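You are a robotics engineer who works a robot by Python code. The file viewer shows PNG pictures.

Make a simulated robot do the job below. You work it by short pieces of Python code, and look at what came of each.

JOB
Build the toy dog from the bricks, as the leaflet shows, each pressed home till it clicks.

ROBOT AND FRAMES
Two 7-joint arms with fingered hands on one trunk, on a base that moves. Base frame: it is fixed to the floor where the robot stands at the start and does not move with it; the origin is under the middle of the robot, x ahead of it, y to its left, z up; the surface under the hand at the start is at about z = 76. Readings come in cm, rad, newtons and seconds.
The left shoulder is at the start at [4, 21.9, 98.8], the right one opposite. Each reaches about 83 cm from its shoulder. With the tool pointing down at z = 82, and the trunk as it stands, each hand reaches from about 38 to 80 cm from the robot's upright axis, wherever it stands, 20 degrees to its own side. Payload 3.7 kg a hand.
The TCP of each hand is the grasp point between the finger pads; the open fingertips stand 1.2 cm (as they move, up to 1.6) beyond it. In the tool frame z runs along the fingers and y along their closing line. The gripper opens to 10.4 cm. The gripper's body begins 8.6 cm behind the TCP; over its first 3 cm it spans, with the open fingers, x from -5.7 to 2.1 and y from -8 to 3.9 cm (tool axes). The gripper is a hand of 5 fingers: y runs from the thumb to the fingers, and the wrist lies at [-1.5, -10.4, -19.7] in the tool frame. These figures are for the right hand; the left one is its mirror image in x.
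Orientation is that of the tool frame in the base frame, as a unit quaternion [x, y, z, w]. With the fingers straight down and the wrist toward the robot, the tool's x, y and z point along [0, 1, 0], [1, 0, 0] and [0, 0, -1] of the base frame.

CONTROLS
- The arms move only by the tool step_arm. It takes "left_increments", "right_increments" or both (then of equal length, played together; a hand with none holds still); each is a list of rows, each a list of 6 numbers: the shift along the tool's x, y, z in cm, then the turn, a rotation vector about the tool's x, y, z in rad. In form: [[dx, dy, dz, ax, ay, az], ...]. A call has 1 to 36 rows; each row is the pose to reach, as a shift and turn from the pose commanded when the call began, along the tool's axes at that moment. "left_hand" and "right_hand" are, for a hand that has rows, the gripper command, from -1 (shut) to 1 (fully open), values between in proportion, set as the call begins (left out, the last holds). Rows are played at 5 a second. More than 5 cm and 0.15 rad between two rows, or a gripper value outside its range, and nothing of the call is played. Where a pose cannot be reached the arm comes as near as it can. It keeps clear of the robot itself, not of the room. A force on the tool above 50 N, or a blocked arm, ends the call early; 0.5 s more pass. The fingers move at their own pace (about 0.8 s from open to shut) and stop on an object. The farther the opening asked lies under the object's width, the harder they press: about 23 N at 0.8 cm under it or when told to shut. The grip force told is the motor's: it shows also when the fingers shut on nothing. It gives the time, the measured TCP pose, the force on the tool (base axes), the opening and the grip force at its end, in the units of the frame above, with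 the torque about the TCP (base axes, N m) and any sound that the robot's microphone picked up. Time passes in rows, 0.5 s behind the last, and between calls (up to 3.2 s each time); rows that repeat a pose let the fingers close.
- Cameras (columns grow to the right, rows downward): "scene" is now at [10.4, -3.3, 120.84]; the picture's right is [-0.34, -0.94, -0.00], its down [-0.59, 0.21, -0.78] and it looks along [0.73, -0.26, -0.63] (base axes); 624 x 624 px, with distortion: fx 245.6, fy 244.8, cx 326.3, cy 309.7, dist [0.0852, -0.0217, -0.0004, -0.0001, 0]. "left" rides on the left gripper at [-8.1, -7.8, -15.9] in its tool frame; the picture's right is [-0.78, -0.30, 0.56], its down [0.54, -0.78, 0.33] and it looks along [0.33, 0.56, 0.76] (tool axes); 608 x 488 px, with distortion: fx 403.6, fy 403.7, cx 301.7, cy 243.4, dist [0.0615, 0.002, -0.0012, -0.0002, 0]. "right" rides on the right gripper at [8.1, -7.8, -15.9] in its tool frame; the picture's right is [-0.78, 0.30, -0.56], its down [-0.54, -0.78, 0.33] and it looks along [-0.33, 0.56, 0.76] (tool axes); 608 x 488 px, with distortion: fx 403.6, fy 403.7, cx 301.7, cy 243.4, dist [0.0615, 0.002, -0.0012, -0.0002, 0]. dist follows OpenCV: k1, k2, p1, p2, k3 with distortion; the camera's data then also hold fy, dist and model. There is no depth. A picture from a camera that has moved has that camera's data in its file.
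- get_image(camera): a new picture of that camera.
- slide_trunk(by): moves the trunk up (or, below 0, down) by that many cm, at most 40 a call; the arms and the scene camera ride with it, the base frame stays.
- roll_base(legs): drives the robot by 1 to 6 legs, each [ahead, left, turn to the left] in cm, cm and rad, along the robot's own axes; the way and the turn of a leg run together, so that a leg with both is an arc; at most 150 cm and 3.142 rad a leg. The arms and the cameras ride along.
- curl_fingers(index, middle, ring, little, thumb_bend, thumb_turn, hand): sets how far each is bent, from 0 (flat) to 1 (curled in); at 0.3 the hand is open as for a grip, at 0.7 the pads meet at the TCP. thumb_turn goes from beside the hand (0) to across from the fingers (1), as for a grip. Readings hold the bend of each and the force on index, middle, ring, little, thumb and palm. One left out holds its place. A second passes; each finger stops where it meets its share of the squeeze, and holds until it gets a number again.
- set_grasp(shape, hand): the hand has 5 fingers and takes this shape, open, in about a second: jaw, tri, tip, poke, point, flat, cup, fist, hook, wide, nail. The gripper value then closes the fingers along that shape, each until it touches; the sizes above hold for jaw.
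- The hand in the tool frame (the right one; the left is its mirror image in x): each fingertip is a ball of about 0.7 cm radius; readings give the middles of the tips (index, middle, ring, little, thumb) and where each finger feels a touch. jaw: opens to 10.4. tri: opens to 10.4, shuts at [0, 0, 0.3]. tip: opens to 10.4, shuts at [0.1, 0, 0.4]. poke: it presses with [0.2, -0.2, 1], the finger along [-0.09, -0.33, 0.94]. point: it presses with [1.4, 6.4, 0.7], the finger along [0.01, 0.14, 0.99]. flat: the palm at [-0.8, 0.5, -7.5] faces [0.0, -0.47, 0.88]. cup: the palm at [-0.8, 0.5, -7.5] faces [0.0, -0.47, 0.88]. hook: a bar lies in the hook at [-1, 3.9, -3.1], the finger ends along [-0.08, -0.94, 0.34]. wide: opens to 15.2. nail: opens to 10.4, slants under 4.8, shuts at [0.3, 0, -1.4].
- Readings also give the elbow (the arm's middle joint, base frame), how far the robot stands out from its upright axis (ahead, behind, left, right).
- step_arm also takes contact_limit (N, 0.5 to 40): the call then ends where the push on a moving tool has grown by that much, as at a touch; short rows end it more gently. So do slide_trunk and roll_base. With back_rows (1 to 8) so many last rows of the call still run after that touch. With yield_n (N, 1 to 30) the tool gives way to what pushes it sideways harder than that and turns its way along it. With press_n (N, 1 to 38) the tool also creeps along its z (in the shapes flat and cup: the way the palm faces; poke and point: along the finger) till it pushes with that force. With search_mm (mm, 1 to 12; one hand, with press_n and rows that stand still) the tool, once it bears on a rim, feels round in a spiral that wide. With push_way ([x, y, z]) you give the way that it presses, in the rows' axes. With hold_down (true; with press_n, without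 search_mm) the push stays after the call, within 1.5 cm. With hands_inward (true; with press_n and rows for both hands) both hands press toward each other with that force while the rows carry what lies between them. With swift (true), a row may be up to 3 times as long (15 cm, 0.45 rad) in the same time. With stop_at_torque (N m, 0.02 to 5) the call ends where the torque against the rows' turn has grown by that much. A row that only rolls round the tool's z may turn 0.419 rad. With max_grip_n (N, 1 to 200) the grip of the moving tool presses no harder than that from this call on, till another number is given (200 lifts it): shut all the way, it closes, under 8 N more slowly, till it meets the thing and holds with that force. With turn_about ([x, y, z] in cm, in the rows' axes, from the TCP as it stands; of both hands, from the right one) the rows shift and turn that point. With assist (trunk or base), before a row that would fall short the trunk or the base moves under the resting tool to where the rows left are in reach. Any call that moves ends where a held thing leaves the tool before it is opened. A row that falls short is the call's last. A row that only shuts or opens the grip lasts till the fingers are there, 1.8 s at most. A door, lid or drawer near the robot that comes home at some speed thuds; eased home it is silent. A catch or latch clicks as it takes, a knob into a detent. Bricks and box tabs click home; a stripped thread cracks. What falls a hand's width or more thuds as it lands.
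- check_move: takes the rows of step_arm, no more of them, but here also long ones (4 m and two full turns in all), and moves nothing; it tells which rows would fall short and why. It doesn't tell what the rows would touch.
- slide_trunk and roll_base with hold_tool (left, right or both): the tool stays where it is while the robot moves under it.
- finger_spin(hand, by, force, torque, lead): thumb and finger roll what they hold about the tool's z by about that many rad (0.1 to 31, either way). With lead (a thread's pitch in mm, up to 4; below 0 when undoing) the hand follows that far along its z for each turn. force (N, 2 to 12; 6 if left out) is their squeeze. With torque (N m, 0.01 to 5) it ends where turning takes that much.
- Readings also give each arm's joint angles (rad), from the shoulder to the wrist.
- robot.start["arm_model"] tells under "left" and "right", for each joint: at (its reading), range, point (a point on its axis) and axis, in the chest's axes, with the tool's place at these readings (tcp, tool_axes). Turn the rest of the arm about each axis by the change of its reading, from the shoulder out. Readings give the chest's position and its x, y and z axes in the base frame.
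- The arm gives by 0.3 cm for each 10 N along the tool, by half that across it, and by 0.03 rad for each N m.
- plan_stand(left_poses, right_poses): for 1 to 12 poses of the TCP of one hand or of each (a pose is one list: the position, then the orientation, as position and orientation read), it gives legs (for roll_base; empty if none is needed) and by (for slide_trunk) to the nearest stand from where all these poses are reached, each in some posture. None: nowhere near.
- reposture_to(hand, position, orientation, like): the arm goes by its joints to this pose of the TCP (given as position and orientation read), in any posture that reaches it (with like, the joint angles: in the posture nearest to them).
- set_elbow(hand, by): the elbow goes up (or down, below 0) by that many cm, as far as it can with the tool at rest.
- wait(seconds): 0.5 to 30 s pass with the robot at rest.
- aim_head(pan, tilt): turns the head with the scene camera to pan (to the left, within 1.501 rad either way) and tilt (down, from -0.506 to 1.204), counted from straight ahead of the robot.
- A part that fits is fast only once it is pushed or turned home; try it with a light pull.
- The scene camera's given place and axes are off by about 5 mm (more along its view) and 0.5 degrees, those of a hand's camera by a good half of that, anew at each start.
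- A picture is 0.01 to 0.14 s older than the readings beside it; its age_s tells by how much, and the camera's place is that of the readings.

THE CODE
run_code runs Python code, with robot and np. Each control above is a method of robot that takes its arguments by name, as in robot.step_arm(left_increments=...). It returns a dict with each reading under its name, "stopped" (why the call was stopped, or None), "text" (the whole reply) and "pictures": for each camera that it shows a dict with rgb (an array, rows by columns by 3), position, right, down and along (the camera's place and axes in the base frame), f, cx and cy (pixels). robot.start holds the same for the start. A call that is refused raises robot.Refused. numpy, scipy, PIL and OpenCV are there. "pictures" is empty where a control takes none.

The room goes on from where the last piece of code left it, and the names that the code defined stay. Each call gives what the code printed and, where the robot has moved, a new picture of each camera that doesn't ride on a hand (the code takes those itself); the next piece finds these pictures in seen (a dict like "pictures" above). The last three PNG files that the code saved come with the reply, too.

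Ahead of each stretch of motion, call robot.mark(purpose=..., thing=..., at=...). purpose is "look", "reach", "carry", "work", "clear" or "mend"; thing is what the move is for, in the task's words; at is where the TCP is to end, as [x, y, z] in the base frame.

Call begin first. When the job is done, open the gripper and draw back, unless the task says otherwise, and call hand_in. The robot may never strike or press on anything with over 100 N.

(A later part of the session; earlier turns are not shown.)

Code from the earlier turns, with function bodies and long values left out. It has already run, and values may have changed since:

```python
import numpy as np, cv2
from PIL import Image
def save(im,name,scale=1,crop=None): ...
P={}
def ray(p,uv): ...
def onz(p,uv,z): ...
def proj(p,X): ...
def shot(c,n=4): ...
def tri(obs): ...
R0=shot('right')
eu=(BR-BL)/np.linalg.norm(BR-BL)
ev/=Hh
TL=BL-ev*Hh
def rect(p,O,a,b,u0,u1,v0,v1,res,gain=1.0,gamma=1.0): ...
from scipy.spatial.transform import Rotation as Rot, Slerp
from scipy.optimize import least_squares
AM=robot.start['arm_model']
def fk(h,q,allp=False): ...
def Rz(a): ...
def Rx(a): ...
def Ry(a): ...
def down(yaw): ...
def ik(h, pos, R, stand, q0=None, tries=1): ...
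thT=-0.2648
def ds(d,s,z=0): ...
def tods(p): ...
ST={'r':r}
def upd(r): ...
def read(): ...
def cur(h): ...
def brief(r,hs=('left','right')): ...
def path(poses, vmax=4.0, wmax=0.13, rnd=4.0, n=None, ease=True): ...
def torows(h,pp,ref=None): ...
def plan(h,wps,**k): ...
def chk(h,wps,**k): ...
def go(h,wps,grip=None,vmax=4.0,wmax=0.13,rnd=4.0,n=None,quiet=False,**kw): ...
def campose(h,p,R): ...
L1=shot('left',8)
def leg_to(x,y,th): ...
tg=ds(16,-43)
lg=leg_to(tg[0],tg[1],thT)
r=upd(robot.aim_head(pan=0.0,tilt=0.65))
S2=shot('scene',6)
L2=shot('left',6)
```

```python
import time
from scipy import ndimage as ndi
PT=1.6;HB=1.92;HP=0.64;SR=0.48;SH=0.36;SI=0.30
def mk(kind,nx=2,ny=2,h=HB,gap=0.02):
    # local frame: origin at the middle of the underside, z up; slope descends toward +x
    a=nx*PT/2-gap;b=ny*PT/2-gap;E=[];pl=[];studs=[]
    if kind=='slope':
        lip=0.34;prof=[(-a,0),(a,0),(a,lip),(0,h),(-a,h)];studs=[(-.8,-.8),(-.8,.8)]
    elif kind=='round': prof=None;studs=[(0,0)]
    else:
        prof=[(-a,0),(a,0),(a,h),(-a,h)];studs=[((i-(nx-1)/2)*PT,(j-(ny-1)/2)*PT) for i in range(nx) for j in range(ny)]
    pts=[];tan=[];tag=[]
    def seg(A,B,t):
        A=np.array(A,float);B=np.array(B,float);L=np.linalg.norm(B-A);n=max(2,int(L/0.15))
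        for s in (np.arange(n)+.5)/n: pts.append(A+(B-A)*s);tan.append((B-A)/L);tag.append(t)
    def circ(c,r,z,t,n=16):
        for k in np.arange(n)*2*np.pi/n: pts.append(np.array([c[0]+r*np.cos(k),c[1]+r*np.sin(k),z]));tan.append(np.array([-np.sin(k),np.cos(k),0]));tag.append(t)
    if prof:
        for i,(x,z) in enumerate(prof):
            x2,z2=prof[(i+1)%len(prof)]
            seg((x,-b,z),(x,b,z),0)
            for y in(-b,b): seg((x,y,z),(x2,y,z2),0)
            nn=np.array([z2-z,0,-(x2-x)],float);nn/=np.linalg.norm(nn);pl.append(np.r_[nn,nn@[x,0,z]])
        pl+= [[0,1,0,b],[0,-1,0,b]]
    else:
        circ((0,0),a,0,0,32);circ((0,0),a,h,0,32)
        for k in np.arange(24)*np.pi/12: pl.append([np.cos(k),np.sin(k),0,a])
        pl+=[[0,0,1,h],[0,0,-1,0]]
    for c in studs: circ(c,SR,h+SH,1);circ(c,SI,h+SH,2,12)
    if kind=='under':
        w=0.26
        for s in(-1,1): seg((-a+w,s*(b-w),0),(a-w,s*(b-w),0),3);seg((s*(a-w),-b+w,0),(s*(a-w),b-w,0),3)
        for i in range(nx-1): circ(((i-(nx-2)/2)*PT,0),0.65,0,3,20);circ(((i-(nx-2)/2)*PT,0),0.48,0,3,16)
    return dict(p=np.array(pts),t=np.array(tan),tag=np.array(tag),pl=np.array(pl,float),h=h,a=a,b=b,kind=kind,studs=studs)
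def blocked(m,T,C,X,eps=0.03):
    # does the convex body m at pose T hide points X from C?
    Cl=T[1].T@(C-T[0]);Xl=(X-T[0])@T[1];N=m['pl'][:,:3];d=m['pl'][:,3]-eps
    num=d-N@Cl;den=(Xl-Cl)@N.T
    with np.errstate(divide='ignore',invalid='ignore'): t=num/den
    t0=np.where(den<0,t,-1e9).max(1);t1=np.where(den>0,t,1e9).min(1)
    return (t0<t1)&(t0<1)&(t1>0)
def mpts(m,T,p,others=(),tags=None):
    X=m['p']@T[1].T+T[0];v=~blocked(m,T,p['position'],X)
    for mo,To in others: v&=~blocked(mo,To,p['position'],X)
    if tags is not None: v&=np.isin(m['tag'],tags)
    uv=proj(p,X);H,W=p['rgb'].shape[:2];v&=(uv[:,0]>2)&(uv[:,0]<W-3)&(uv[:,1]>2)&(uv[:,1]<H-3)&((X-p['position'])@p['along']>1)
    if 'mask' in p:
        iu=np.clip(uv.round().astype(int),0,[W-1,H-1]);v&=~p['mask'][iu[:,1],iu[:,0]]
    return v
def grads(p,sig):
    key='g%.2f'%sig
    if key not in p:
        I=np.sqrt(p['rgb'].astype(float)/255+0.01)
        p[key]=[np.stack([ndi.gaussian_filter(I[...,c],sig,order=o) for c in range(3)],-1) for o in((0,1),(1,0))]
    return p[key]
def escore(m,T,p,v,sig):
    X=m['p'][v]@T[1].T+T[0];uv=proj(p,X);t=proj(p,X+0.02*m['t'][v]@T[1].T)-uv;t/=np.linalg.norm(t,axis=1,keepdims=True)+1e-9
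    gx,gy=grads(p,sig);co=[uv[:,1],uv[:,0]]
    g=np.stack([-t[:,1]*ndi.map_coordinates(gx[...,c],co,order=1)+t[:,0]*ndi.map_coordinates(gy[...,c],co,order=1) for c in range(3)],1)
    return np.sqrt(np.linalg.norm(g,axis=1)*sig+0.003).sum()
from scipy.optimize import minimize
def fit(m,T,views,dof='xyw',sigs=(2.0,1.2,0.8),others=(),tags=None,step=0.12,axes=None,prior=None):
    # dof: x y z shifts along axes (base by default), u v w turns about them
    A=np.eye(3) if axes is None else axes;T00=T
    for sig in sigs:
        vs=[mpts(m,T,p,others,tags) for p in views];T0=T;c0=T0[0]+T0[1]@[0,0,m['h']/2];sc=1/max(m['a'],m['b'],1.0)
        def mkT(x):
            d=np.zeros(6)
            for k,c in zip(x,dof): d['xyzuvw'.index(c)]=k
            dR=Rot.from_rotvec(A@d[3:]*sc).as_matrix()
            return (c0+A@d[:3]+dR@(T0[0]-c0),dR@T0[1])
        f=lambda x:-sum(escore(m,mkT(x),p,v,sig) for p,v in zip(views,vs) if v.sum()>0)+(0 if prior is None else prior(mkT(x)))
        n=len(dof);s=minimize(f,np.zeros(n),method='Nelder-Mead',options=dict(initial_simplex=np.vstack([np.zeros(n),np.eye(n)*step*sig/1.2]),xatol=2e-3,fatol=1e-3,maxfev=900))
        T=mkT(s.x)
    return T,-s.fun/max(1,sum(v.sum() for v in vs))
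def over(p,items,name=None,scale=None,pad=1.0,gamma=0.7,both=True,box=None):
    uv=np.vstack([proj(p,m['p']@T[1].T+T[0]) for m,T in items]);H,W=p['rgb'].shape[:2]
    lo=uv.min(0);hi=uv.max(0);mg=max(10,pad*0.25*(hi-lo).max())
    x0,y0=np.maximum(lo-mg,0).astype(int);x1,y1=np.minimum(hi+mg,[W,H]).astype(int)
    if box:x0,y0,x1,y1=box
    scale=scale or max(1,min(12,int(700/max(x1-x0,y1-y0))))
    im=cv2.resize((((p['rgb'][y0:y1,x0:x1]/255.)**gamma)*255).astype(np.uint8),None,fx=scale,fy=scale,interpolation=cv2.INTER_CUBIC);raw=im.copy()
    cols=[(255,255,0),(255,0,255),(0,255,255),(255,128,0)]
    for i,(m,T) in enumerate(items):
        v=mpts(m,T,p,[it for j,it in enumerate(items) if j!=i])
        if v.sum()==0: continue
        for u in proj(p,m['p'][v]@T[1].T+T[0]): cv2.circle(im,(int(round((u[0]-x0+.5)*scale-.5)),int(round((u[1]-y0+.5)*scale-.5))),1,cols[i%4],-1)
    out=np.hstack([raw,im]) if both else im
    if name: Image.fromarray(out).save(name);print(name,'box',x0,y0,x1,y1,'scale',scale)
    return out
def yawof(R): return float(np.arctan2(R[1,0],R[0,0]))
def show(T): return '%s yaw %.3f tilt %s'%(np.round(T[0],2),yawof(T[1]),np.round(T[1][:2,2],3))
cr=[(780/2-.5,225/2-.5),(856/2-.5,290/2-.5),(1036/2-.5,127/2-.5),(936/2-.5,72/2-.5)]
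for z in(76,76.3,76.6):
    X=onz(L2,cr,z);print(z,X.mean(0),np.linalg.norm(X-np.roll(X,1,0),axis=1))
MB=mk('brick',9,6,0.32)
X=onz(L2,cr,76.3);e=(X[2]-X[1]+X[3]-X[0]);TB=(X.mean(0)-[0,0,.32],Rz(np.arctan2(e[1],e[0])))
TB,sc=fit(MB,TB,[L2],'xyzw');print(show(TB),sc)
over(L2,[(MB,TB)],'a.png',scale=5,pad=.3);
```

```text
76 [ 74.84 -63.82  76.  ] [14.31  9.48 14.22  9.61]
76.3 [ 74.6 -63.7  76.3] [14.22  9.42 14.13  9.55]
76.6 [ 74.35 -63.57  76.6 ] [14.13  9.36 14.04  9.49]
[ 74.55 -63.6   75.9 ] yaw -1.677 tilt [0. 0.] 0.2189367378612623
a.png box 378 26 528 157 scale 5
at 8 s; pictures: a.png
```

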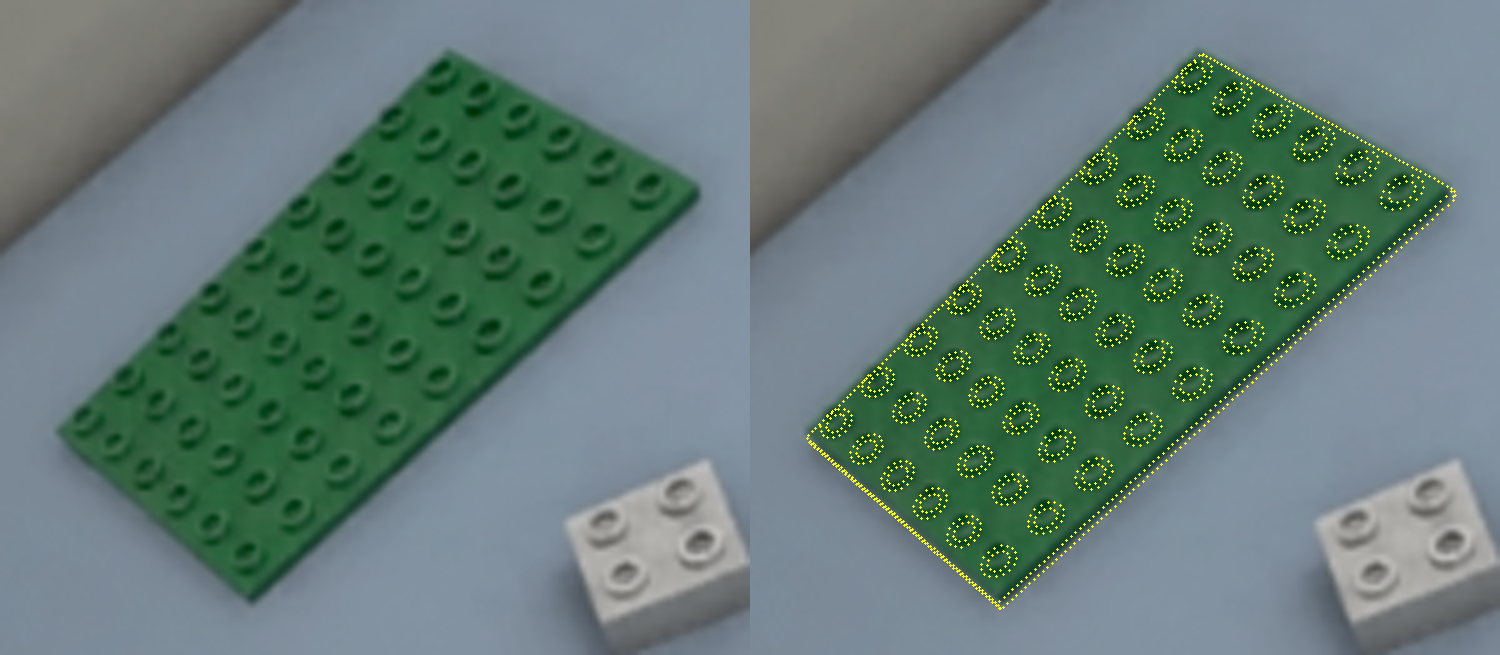

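```python
ZT=76.0
M22=mk('brick');MU22=mk('under');MU26=mk('under',6,2);M26=mk('brick',6,2);M23=mk('brick',3,2);MS=mk('slope');MR=mk('brick',2,2,HP);MN=mk('brick',2,1,HP);ME=mk('round',1,1)
FL=Rx(np.pi)
def gfit(m,p,uv,z,flip=False,nyaw=12,span=np.pi/2,views=None,zc=None,**k):
    best=None;c=onz(p,uv,ZT+(m['h']*0.6 if zc is None else zc))[0]
    for yw in np.arange(nyaw)*span/nyaw:
        T=(np.array([c[0],c[1],z]),Rz(yw)@(FL if flip else np.eye(3)))
        T,s=fit(m,T,views or [p],'xyw',sigs=(2.0,1.0),**k)
        if best is None or s>best[1]:best=(T,s)
    return fit(m,best[0],views or [p],'xyw',sigs=(0.8,),**k)
B={}
t0=time.time()
B['w2']=gfit(M22,L2,(510,137),ZT,nyaw=4)[0]
B['b2']=gfit(M22,L2,(487.5,221),ZT,nyaw=4)[0]
B['b1']=gfit(MU22,L2,(580,20),ZT+HB+SH,True,nyaw=4,zc=1.4)[0]
B['s1']=gfit(MS,L2,(368,187),ZT,nyaw=12,span=2*np.pi,zc=.8)[0]
B['red']=gfit(MR,L2,(420,441),ZT,nyaw=4)[0]
B['long']=gfit(MU26,R0,(147,292),ZT+HB+SH,True,nyaw=6,span=np.pi,zc=1.8)[0]
print(time.time()-t0)
MM={'w2':M22,'b2':M22,'b1':MU22,'s1':MS,'red':MR,'long':MU26,'w1':M22,'tan':M23,'s2':MS,'nose':MN,'e1':ME,'e2':ME}
def sheet(ims,name,cols=2):
    H=max(i.shape[0] for i in ims);W=max(i.shape[1] for i in ims);rows=(len(ims)+cols-1)//cols
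    o=np.zeros((H*rows,W*cols,3),np.uint8)
    for k,i in enumerate(ims): o[k//cols*H:k//cols*H+i.shape[0],k%cols*W:k%cols*W+i.shape[1]]=i
    Image.fromarray(o).save(name)
for k in B: print(k,show(B[k]),tods(B[k][0]))
sheet([over(L2,[(MM[k],B[k])],scale=6) for k in['w2','b2','b1','s1','red']]+[over(R0,[(MU26,B['long'])],scale=3,pad=.3)],'a.png')
```

```text
5.166513919830322
w2 [ 61.99 -61.64  76.  ] yaw 1.017 tilt [0. 0.] [ 75.95 -43.26  76.  ]
b2 [ 56.49 -52.36  76.  ] yaw 0.232 tilt [0. 0.] [ 68.22 -35.75  76.  ]
b1 [ 66.24 -76.28  78.28] yaw -0.127 tilt [-0. -0.] [ 83.9  -56.29  78.28]
s1 [ 73.31 -46.49  76.  ] yaw 0.312 tilt [0. 0.] [ 82.92 -25.69  76.  ]
red [ 44.61 -29.74  76.  ] yaw -0.231 tilt [0. 0.] [ 50.84 -17.03  76.  ]
long [ 37.46 -43.03  78.28] yaw 1.498 tilt [ 0. -0.] [ 47.41 -31.73  78.28]
at 8 s; pictures: a.png
```

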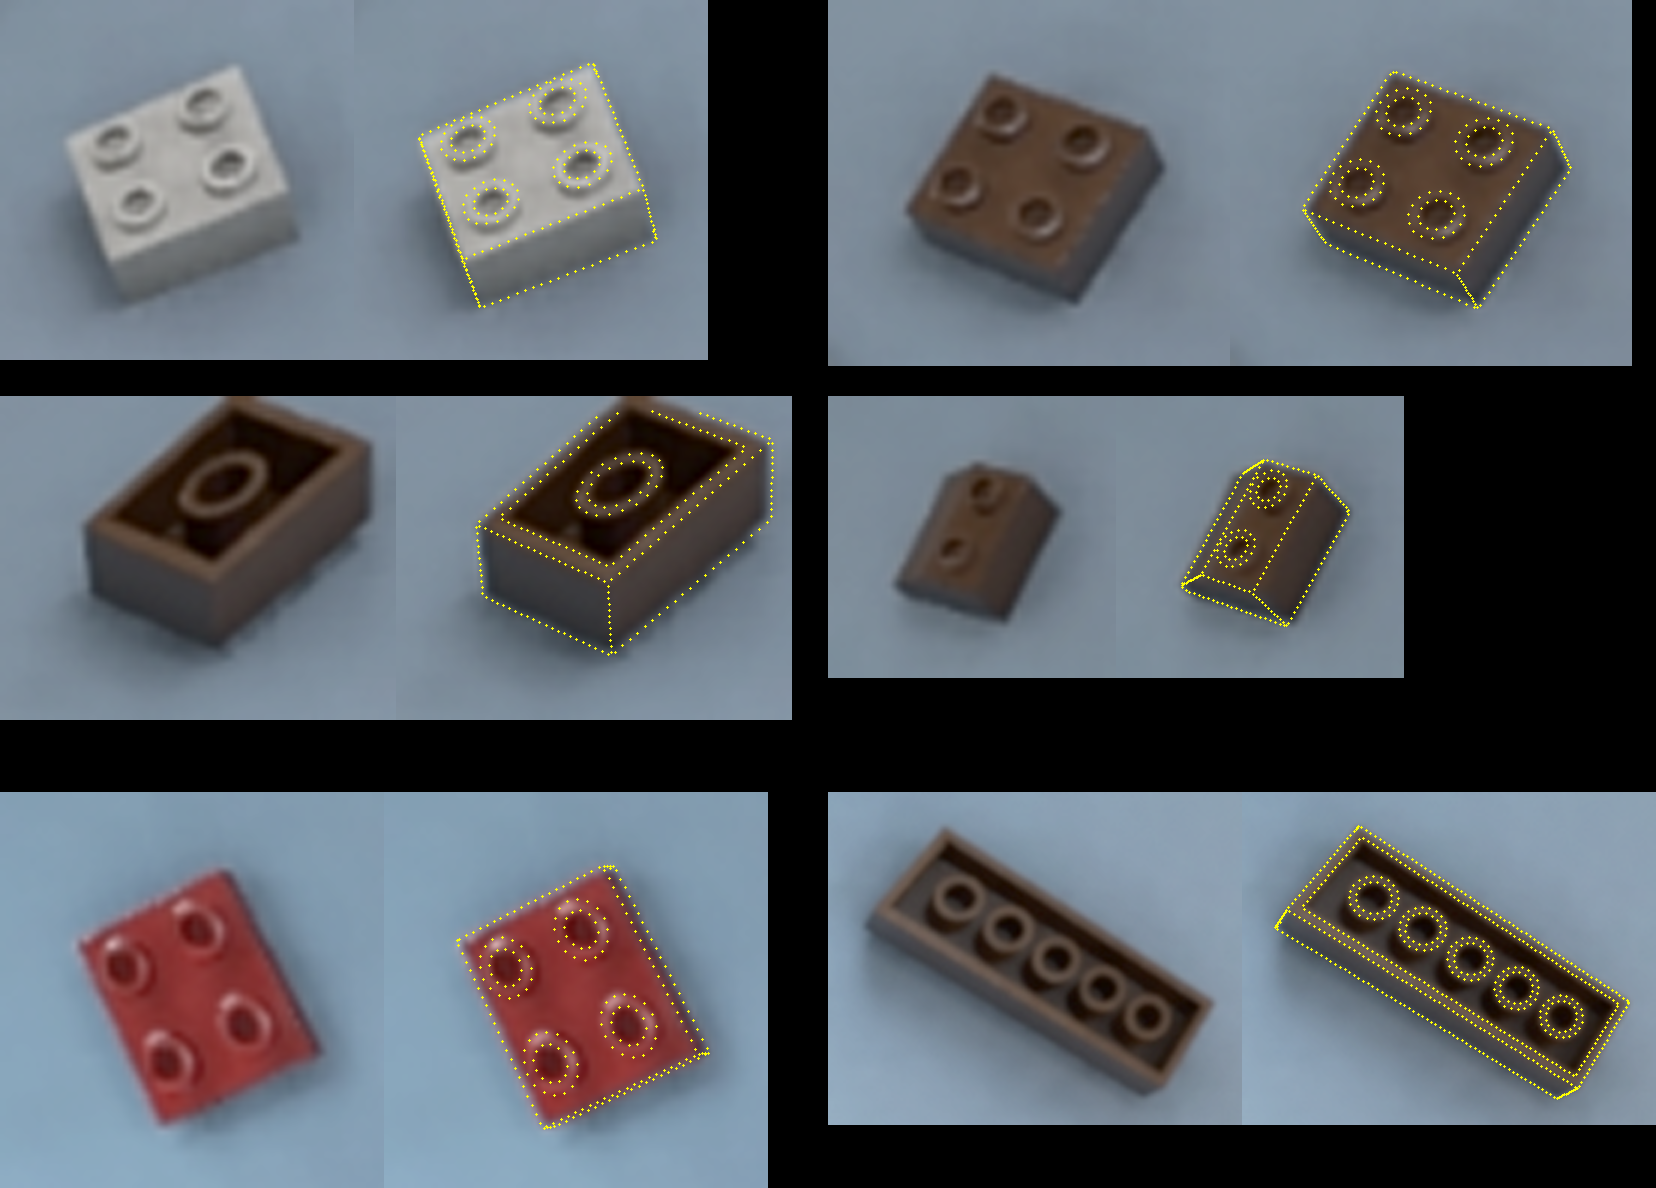

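```python
S2=shot('scene',12)
B['s2']=gfit(MS,S2,(56,333),ZT,nyaw=16,span=2*np.pi,zc=.9,tags=[0])[0]
B['nose']=gfit(MN,S2,(211,302),ZT,nyaw=8,span=np.pi,zc=.5,tags=[0])[0]
B['tan']=gfit(M23,S2,(404,328),ZT,nyaw=8,span=np.pi,zc=1.0,tags=[0])[0]
B['w1']=gfit(M22,S2,(383,291.5),ZT,nyaw=6,zc=1.0,tags=[0])[0]
B['e1']=gfit(ME,S2,(150,474),ZT,nyaw=1,zc=1.0,tags=[0])[0]
for k in ['s2','nose','tan','w1','e1']: print(k,show(B[k]),tods(B[k][0]))
sheet([over(S2,[(MM[k],B[k])],scale=9) for k in['s2','nose','tan','w1','e1']],'a.png')
```

```text
s2 [79.53  2.22 76.  ] yaw -1.254 tilt [0. 0.] [76.17 22.96 76.  ]
nose [ 84.29 -32.39  76.  ] yaw -2.700 tilt [0. 0.] [89.82 -9.2  76.  ]
tan [ 56.53 -83.16  76.  ] yaw 0.425 tilt [0. 0.] [ 76.32 -65.46  76.  ]
w1 [ 74.59 -85.64  76.  ] yaw 0.438 tilt [0. 0.] [ 94.4  -63.13  76.  ]
e1 [ 37.44 -27.97  76.  ] yaw -0.109 tilt [0. 0.] [ 43.46 -17.2   76.  ]
at 8 s; pictures: a.png
```

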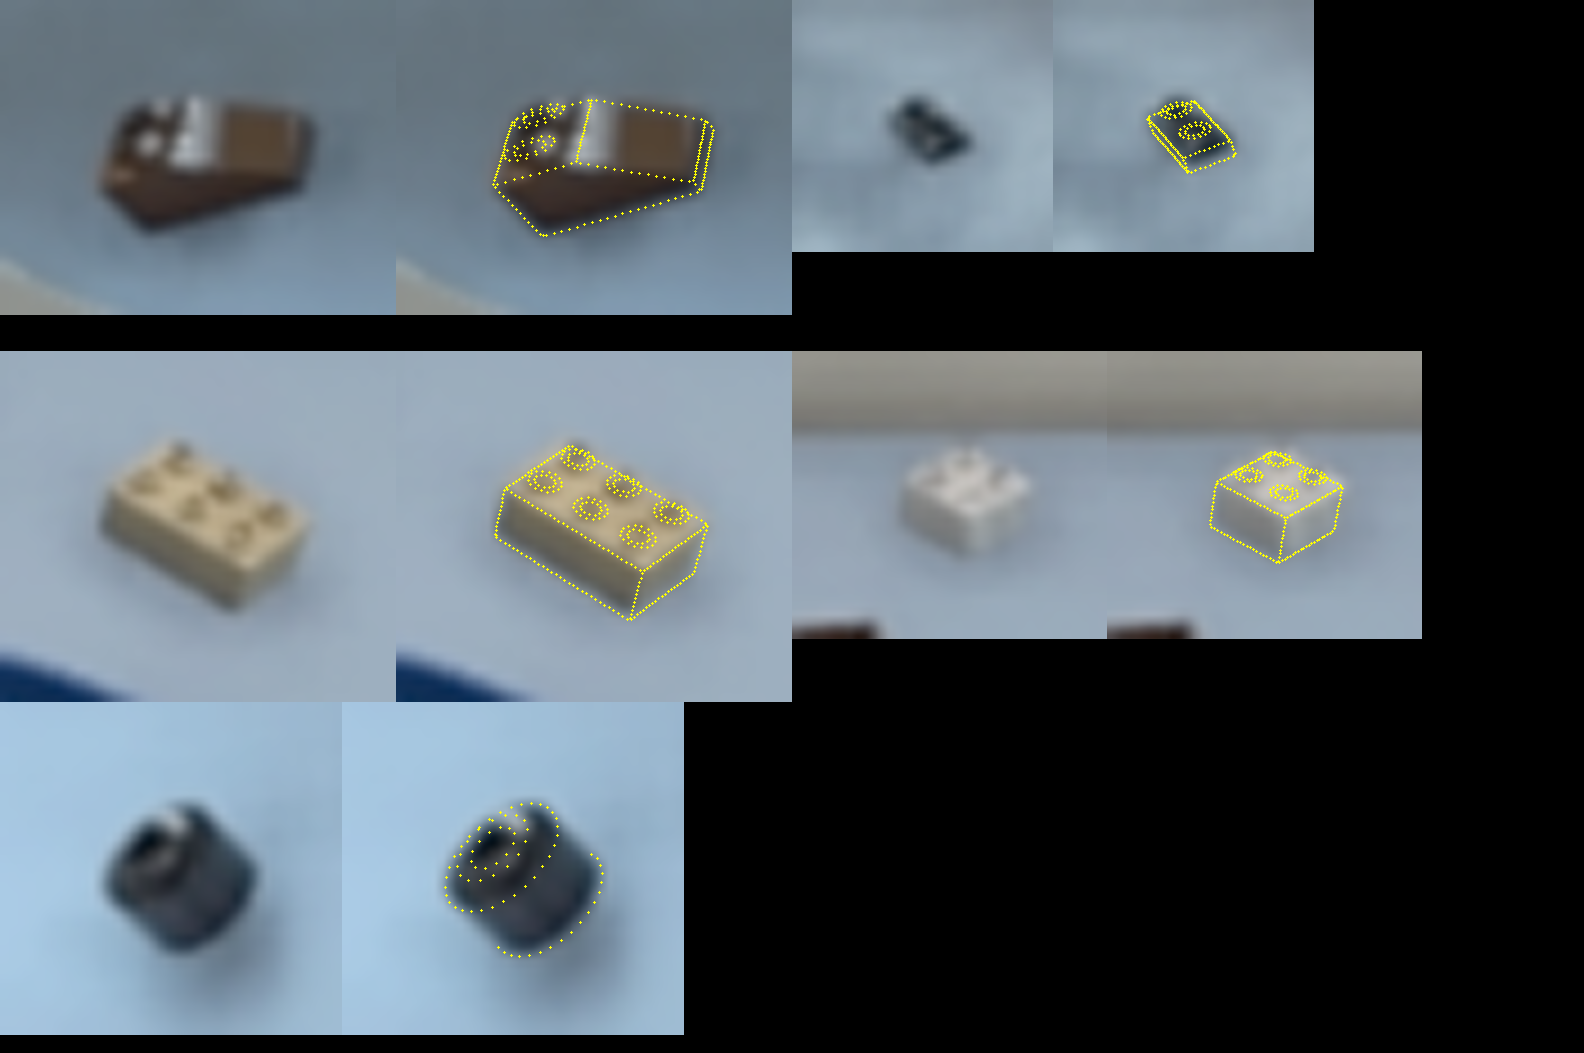

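```python
def tool(yaw,roll=0,pitch=0): return down(yaw)@Ry(roll)@Rx(pitch)
print(tool(0,0.5)[:,2])
s1=B['s1'][0]+[0,0,1.7];tp=ds(88.6,-40,83.7)
for d0,s0,hd in [(22,-44,0),(22,-35,0),(22,-35,0.3),(22,-44,0.3),(22,-44,0.5),(22,-25,0.1)]:
  for zc in(98.7,110):
    st=list(ds(d0,s0)[:2])+[thT+hd,zc];o=[]
    for roll in(0,-0.3,-0.55):
        e,q=ik('right',s1,tool(1.883,roll),st,tries=3);e2,q2=ik('right',tp,tool(-0.106,roll),st,tries=2);o.append('roll %.2f: %.1f %.1f'%(roll,e,e2))
    print(d0,s0,hd,zc,o,q)
```

```text
[ 0.    0.48 -0.88]
22 -44 0 98.7 ['roll 0.00: 7.0 0.0', 'roll -0.30: 3.1 18.0', 'roll -0.55: 0.1 20.0'] [ 1.45 -0.35 -1.08  0.22  1.77 -1.16 -1.95]
22 -44 0 110 ['roll 0.00: 7.8 0.0', 'roll -0.30: 4.1 0.0', 'roll -0.55: 1.2 0.6'] [ 1.29 -0.35 -1.5   0.18  2.18 -0.96 -2.14]
22 -35 0 98.7 ['roll 0.00: 4.6 0.0', 'roll -0.30: 0.8 12.4', 'roll -0.55: 0.0 0.0'] [ 1.16 -0.14 -0.48  0.79  1.12 -1.45 -1.8 ]
22 -35 0 110 ['roll 0.00: 5.3 0.0', 'roll -0.30: 1.7 0.0', 'roll -0.55: 0.0 0.0'] [ 1.04 -0.2  -0.39  0.58  1.01 -1.31 -2.05]
22 -35 0.3 98.7 ['roll 0.00: 0.2 0.0', 'roll -0.30: 0.0 2.1', 'roll -0.55: 0.0 4.6'] [ 1.06  0.44 -0.74  1.28  1.45 -1.3  -1.49]
22 -35 0.3 110 ['roll 0.00: 1.0 0.0', 'roll -0.30: 0.0 0.0', 'roll -0.55: 0.0 0.0'] [ 0.88  0.38 -0.72  1.16  1.39 -1.17 -1.69]
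22 -44 0.3 98.7 ['roll 0.00: 2.6 0.0', 'roll -0.30: 0.0 7.5', 'roll -0.55: 0.0 10.1'] [ 1.15  0.2  -0.78  1.06  1.34 -1.24 -1.48]
22 -44 0.3 110 ['roll 0.00: 3.4 0.0', 'roll -0.30: 0.0 0.0', 'roll -0.55: 0.0 0.0'] [ 1.07  0.22 -1.01  0.92  1.53 -0.98 -1.67]
22 -44 0.5 98.7 ['roll 0.00: 0.0 0.0', 'roll -0.30: 0.0 0.9', 'roll -0.55: 0.0 0.0'] [ 0.98  0.45 -0.58  1.34  1.26 -1.31 -1.35]
22 -44 0.5 110 ['roll 0.00: 0.5 0.0', 'roll -0.30: 0.0 0.0', 'roll -0.55: 0.0 0.0'] [ 0.88  0.49 -0.78  1.22  1.37 -1.03 -1.51]
22 -25 0.1 98.7 ['roll 0.00: 1.3 0.0', 'roll -0.30: 0.0 0.0', 'roll -0.55: 0.0 5.5'] [ 1.08  0.32 -0.64  1.14  1.45 -1.46 -1.71]
22 -25 0.1 110 ['roll 0.00: 2.1 0.0', 'roll -0.30: 0.0 0.0', 'roll -0.55: 0.0 0.0'] [ 0.89  0.23 -0.53  1.    1.3  -1.39 -1.94]
at 8 s; pictures: none, as the robot has not moved
```

```python
def gw(w): return float(np.clip(2*w/10.4-1,-1,1))
def tips(h): return np.array(ST['r'][h+'_fingertips'])
robot.mark(purpose='reach',thing='white brick',at=[62,-61.7,78])
r=upd(robot.roll_base(legs=[[6.0,0,0]]));print(r['stopped'],r['robot x, y, heading'],tods(np.r_[r['robot x, y, heading'][:2],0]))
r=upd(robot.set_grasp(shape='tri',hand='right'));print(tips('right'),r['right_bend'])
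yw=1.017-np.pi/2
c=chk('right',[(np.array([52,-70,94.]),down(-0.5)),(np.array([62,-61.7,88.]),down(yw)),(np.array([62,-61.7,82.5]),down(yw))])
```

```text
None [9.71, -47.91, -0.276] [ 21.91 -43.7    0.  ]
[[ 0.86  5.7   0.33]
 [-0.83  5.94  0.49]
 [-2.48 -0.71 -5.14]
 [-3.57 -0.94 -5.5 ]
 [ 0.05 -5.89  0.15]] [0.31, 0.3, 0.93, 0.92, 0.3, 0.97]
17 rows: right hand would fall short: row 11, 12, 13, 14, 15, 16, 17 (row 11: joint 1, 2 at its end (1 is at the shoulder); short by 1.2 cm and 0.0 rad; another posture of the arm reaches the last pose; with assist the robot looks for a place from which the rows are in reach)
right fingertips at the last pose, as now bent (base frame): [[67.3, -64.0, 82.2], [66.5, -65.5, 82.1], [60.1, -63.3, 87.7], [59.3, -64.2, 88.0], [57.0, -58.5, 82.3]]
at 11 s; pictures: scene
```

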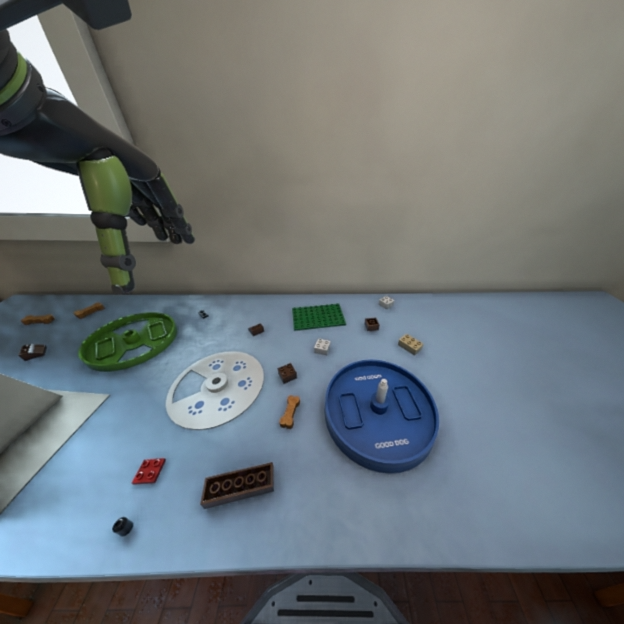

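```python
def stand():
    r=ST['r'];c=r['chest position'];return [c[0],c[1],r['robot x, y, heading'][2],c[2]]
def fkw(h,q,st=None):
    st=st or stand();Rb=Rz(st[2]);o=np.array([st[0],st[1],st[3]]);p,R,pts=fk(h,q,True)
    return Rb@p+o,Rb@R,[Rb@x+o for x in pts]
def ikm(h,pos,R,st=None,q0=None,w=0.6):
    # posture with the most room to the joint limits
    st=st or stand();e,q=ik(h,pos,R,st,q0,tries=3);rg=np.array(AM[h]['range']);mid=rg.mean(1);hf=(rg[:,1]-rg[:,0])/2
    def f(q):
        p,Rq,_=fkw(h,q,st);return np.r_[p-pos,20*Rot.from_matrix(Rq@R.T).as_rotvec(),w*((q-mid)/hf)**3]
    s=least_squares(f,q,bounds=(rg[:,0]+.02,rg[:,1]-.02));return np.linalg.norm(s.fun[:6]),s.x
print(stand(),fkw('right',ST['r']['right_joint angles'])[0],cur('right')[0])
for pos,y in[((60,-64,90),yw),((62,-61.7,77.8),yw),((75,-60,78),-.106),((74.6,-85.6,78),0.438)]:
    e,q=ikm('right',np.array(pos,float),down(y),q0=np.array([1,0.3,-0.8,1.6,0.5,-1.6,0.8]));print(pos,round(e,2),q,'elbow',fkw('right',q)[2][3])
e,qg=ikm('right',np.array([61,-63,90.]),down(yw),q0=np.array([1,0.3,-0.8,1.6,0.5,-1.6,0.8]))
q0=np.array(ST['r']['right_joint angles'])
for t in np.linspace(0,1,9):
    p,R,pts=fkw('right',q0+(qg-q0)*t);print(tods(p),tods(pts[3]),tods(pts[5]))
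S3=shot('scene')
print(tri([(S2,(379,355)),(S3,(384.5,380.5)),(P['scene'],(533,288))]))
```

```text
[9.4, -48.07, -0.276, 98.99] [  27.56 -101.92   99.36] [  27.51 -102.26   98.96]
(60, -64, 90) 0.01 [ 1.99  0.25 -1.77  1.6   1.33 -1.49  1.62] elbow [ 33.18 -83.53 111.63]
(62, -61.7, 77.8) 0.01 [ 1.67  0.17 -1.74  1.53  1.03 -1.48  1.7 ] elbow [ 36.63 -81.91 101.83]
(75, -60, 78) 0.02 [ 1.48 -0.07 -1.42  0.78  0.97 -1.12  0.76] elbow [ 38.67 -74.41  96.66]
(74.6, -85.6, 78) 0.81 [ 1.48  0.14 -0.79  0.19  1.25 -1.11 -0.81] elbow [ 36.91 -81.44  97.71]
[ 53.27 -91.15  99.36] [ 26.73 -97.13  94.99] [ 42.81 -92.48 119.09]
[ 57.44 -88.15  94.71] [ 29.72 -96.04  90.88] [ 47.67 -93.88 114.  ]
[ 62.38 -82.2   91.61] [ 34.38 -94.11  88.22] [ 53.89 -91.68 110.01]
[ 66.89 -73.94  90.34] [ 39.99 -91.4   87.57] [ 60.24 -85.84 108.08]
[ 69.9  -64.53  90.35] [ 45.67 -87.99  89.19] [ 65.17 -77.11 108.24]
[ 71.18 -55.51  90.59] [ 50.54 -84.03  92.93] [ 67.6  -66.87 109.54]
[ 71.55 -48.5   90.24] [ 53.86 -79.7   98.34] [ 67.53 -56.82 110.61]
[ 72.54 -44.75  89.5 ] [ 55.15 -75.17 104.74] [ 66.11 -48.58 110.59]
[ 75.36 -44.84  90.  ] [ 54.26 -70.6  111.36] [ 64.93 -43.31 109.73]
(array([ 42.33, -67.83,  86.  ]), [0.37322165215243325, 1.148256311052778, 1.0878163506793206])
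at 11 s; pictures: none, as the robot has not moved
```

```python
def quat(R): return list(map(float,Rot.from_matrix(R).as_quat()))
r=upd(robot.reposture_to(hand='right',position=[61.7,-62.0,91.0],orientation=quat(down(yw)),like=list(map(float,qg))));brief(r,['right'])
Ra=shot('right')
r=go('right',[(np.array([62,-61.7,82.0]),down(yw))],grip=gw(5.6));print(tips('right'))
Rb=shot('right')
save(Ra['rgb'],'a.png',1.6);save(Rb['rgb'],'b.png',2)
```

```text
t 15.9 stopped: None
  right [ 61.63 -62.06  90.99] q [0.873, 0.488, 0.002, -0.001] F [-1.1, -0.2, 0.0] w 10.22 gf 0.1 ff [0.1, 0.0, 0.0, 0.0, 0.0, 0.1]
     J [1.951, 0.175, -1.686, 1.484, 1.302, -1.552, 1.571] elbow [34.47, -81.76, 110.62]
t 17.2 stopped: None
  right [ 62.   -61.71  82.  ] q [0.873, 0.488, -0.003, 0.001] F [0.0, 0.3, 0.1] w 5.23 gf 0.1 ff [0.1, 0.1, 0.0, 0.0, 0.0, 0.0]
     J [1.819, 0.155, -1.787, 1.531, 1.175, -1.464, 1.689] elbow [36.15, -81.75, 106.2]
  + right joints allow a turn about the tool's z of : [1.396, -2.618]
[[ 0.87  3.33  0.43]
 [-0.9   3.48  0.47]
 [-2.47 -0.78 -5.59]
 [-3.65 -0.91 -6.2 ]
 [ 0.04 -3.27  0.33]]
at 17 s; pictures: scene, a.png, b.png
```

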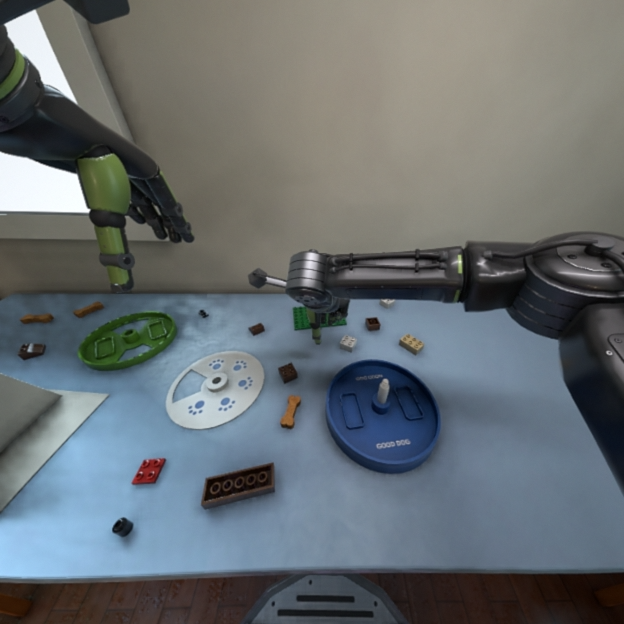

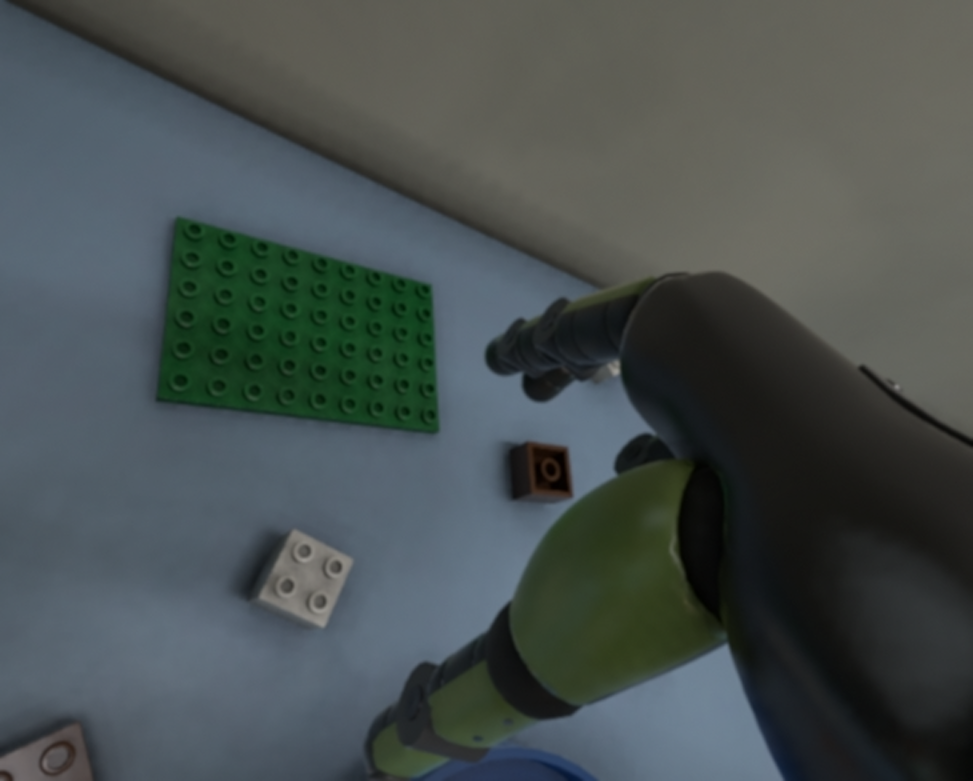

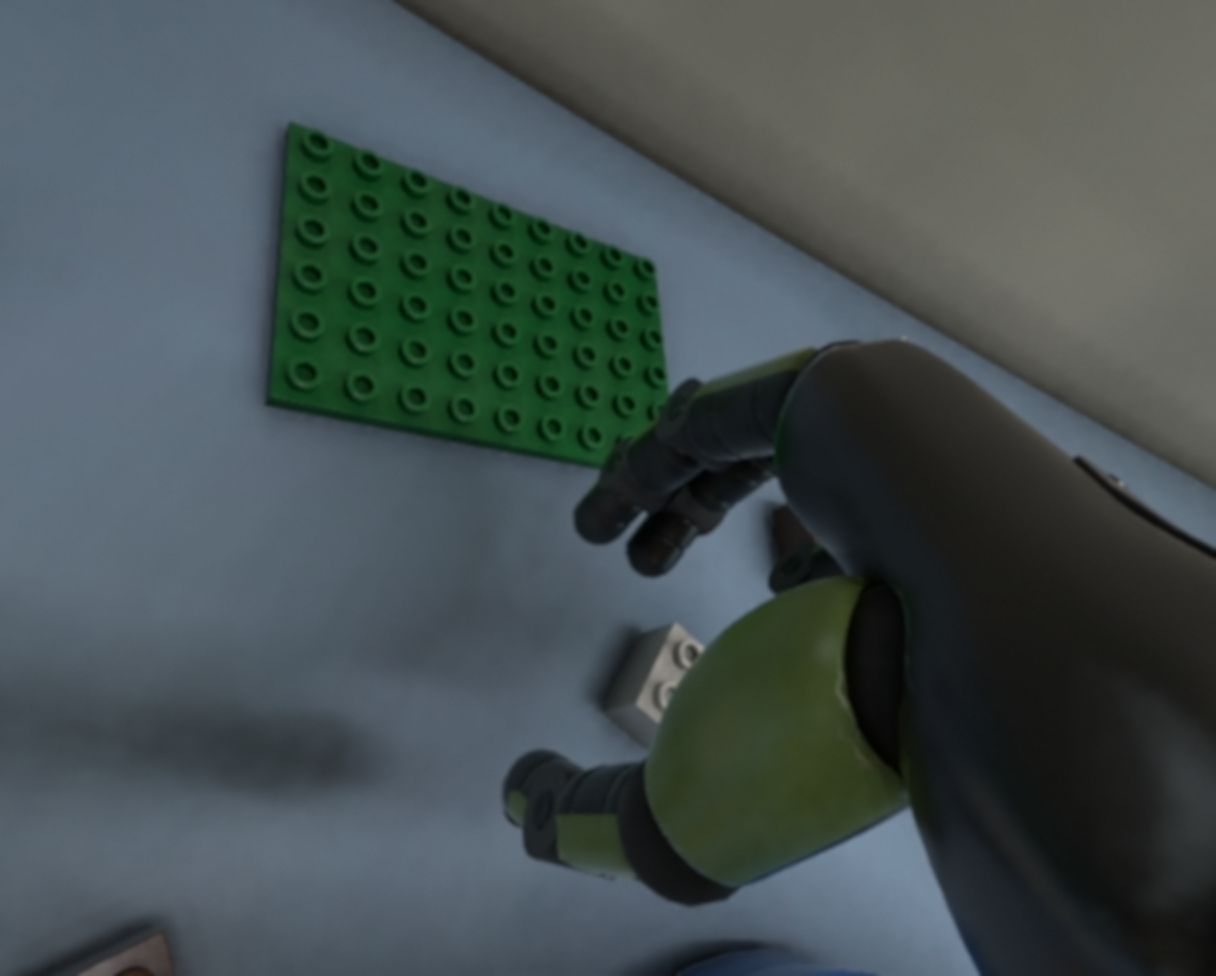

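```python
S4=shot('scene');L4=shot('left')
print('Ra',onz(Ra,(305/1.6,578/1.6),77.3),'expected px',proj(Ra,[62,-61.7,77.3]))
print('Rb',onz(Rb,(335,342),77.3),'expected px',proj(Rb,[62,-61.7,77.3]))
print('S3',onz(S3,(322,346),77.3),'S4',onz(S4,(348,343),77.3))
for p,nm in((Ra,'Ra'),(Rb,'Rb'),(L4,'L4')):
    T,s=fit(MB,TB,[p],'xyzw',sigs=(3,2,1.2,.8));print(nm,show(T),s)
print(ST['r']['text'])
sheet([cv2.resize(x['rgb'][270:400,250:440],None,fx=4,fy=4,interpolation=cv2.INTER_CUBIC) for x in(S3,S4)],'a.png')
save(L4['rgb'],'b.png',2)
```

```text
Ra [[ 61.27 -61.64  77.3 ]] expected px [[190.81 350.72]]
Rb [[ 60.99 -67.56  77.3 ]] expected px [[252.83 333.16]]
S3 [[ 61.47 -61.8   77.3 ]] S4 [[ 60.67 -68.11  77.3 ]]
Ra [ 73.81 -63.37  76.62] yaw -1.671 tilt [0. 0.] 0.2039031662292665
Rb [ 73.58 -63.14  76.75] yaw -1.663 tilt [0. 0.] 0.20715743555578228
L4 [ 74.57 -63.78  76.05] yaw -1.674 tilt [0. 0.] 0.18964212985009843
time: 17.2
left_position: [51.22, -40.01, 107.88]
left_orientation: [0.798, 0.603, 0.0, 0.002]
left_wrist_force: [0.3, 0.0, 0.1]
left_torque: [-0.01, 0.01, 0.0]
left_gripper_width: 10.39
left_gripper_force: 0.1
left_shape: jaw
left_bend: [0.3, 0.3, 0.3, 0.3, 0.3, 0.97]
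left_finger forces: [0.1, 0.1, 0.0, 0.0, 0.0, 0.1]
left_fingertips: [[-0.55, 5.8, 0.38], [1.11, 5.99, 0.33], [2.81, 6.02, 0.03], [4.3, 5.67, -1.85], [0.1, -5.86, 0.19]]
left_joint angles: [2.257, 0.874, -1.312, 1.965, -1.436, 1.826, -2.03]
left_elbow: [41.62, -10.32, 113.08]
right_position: [62.0, -61.71, 82.0]
right_orientation: [0.873, 0.488, -0.003, 0.001]
right_wrist_force: [0.0, 0.3, 0.1]
right_torque: [0.01, -0.01, 0.01]
right_gripper_width: 5.23
right_gripper_force: 0.1
right_shape: tri
right_bend: [0.5, 0.49, 0.95, 0.96, 0.49, 1.0]
right_finger forces: [0.1, 0.1, 0.0, 0.0, 0.0, 0.0]
right_fingertips: [[0.87, 3.33, 0.43], [-0.9, 3.48, 0.47], [-2.47, -0.78, -5.59], [-3.65, -0.91, -6.2], [0.04, -3.27, 0.33]]
right_joint angles: [1.819, 0.155, -1.787, 1.531, 1.175, -1.464, 1.689]
right_elbow: [36.15, -81.75, 106.2]
right joints allow a turn about the tool's z of: [1.396, -2.618]
trunk travel left (down, up): [-22.6, 24.5]
robot x, y, heading: [9.71, -47.91, -0.276]
stands out: [60.7, 42.8, 52.1, 31.1]
chest position: [9.44, -47.94, 98.75]
chest axes: [[0.9618, -0.2738, -0.0014], [0.2738, 0.9618, -0.0013], [0.0017, 0.0008, 1.0]]
head pan, tilt: [0.0, 0.651]
at 17 s; pictures: a.png, b.png
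```

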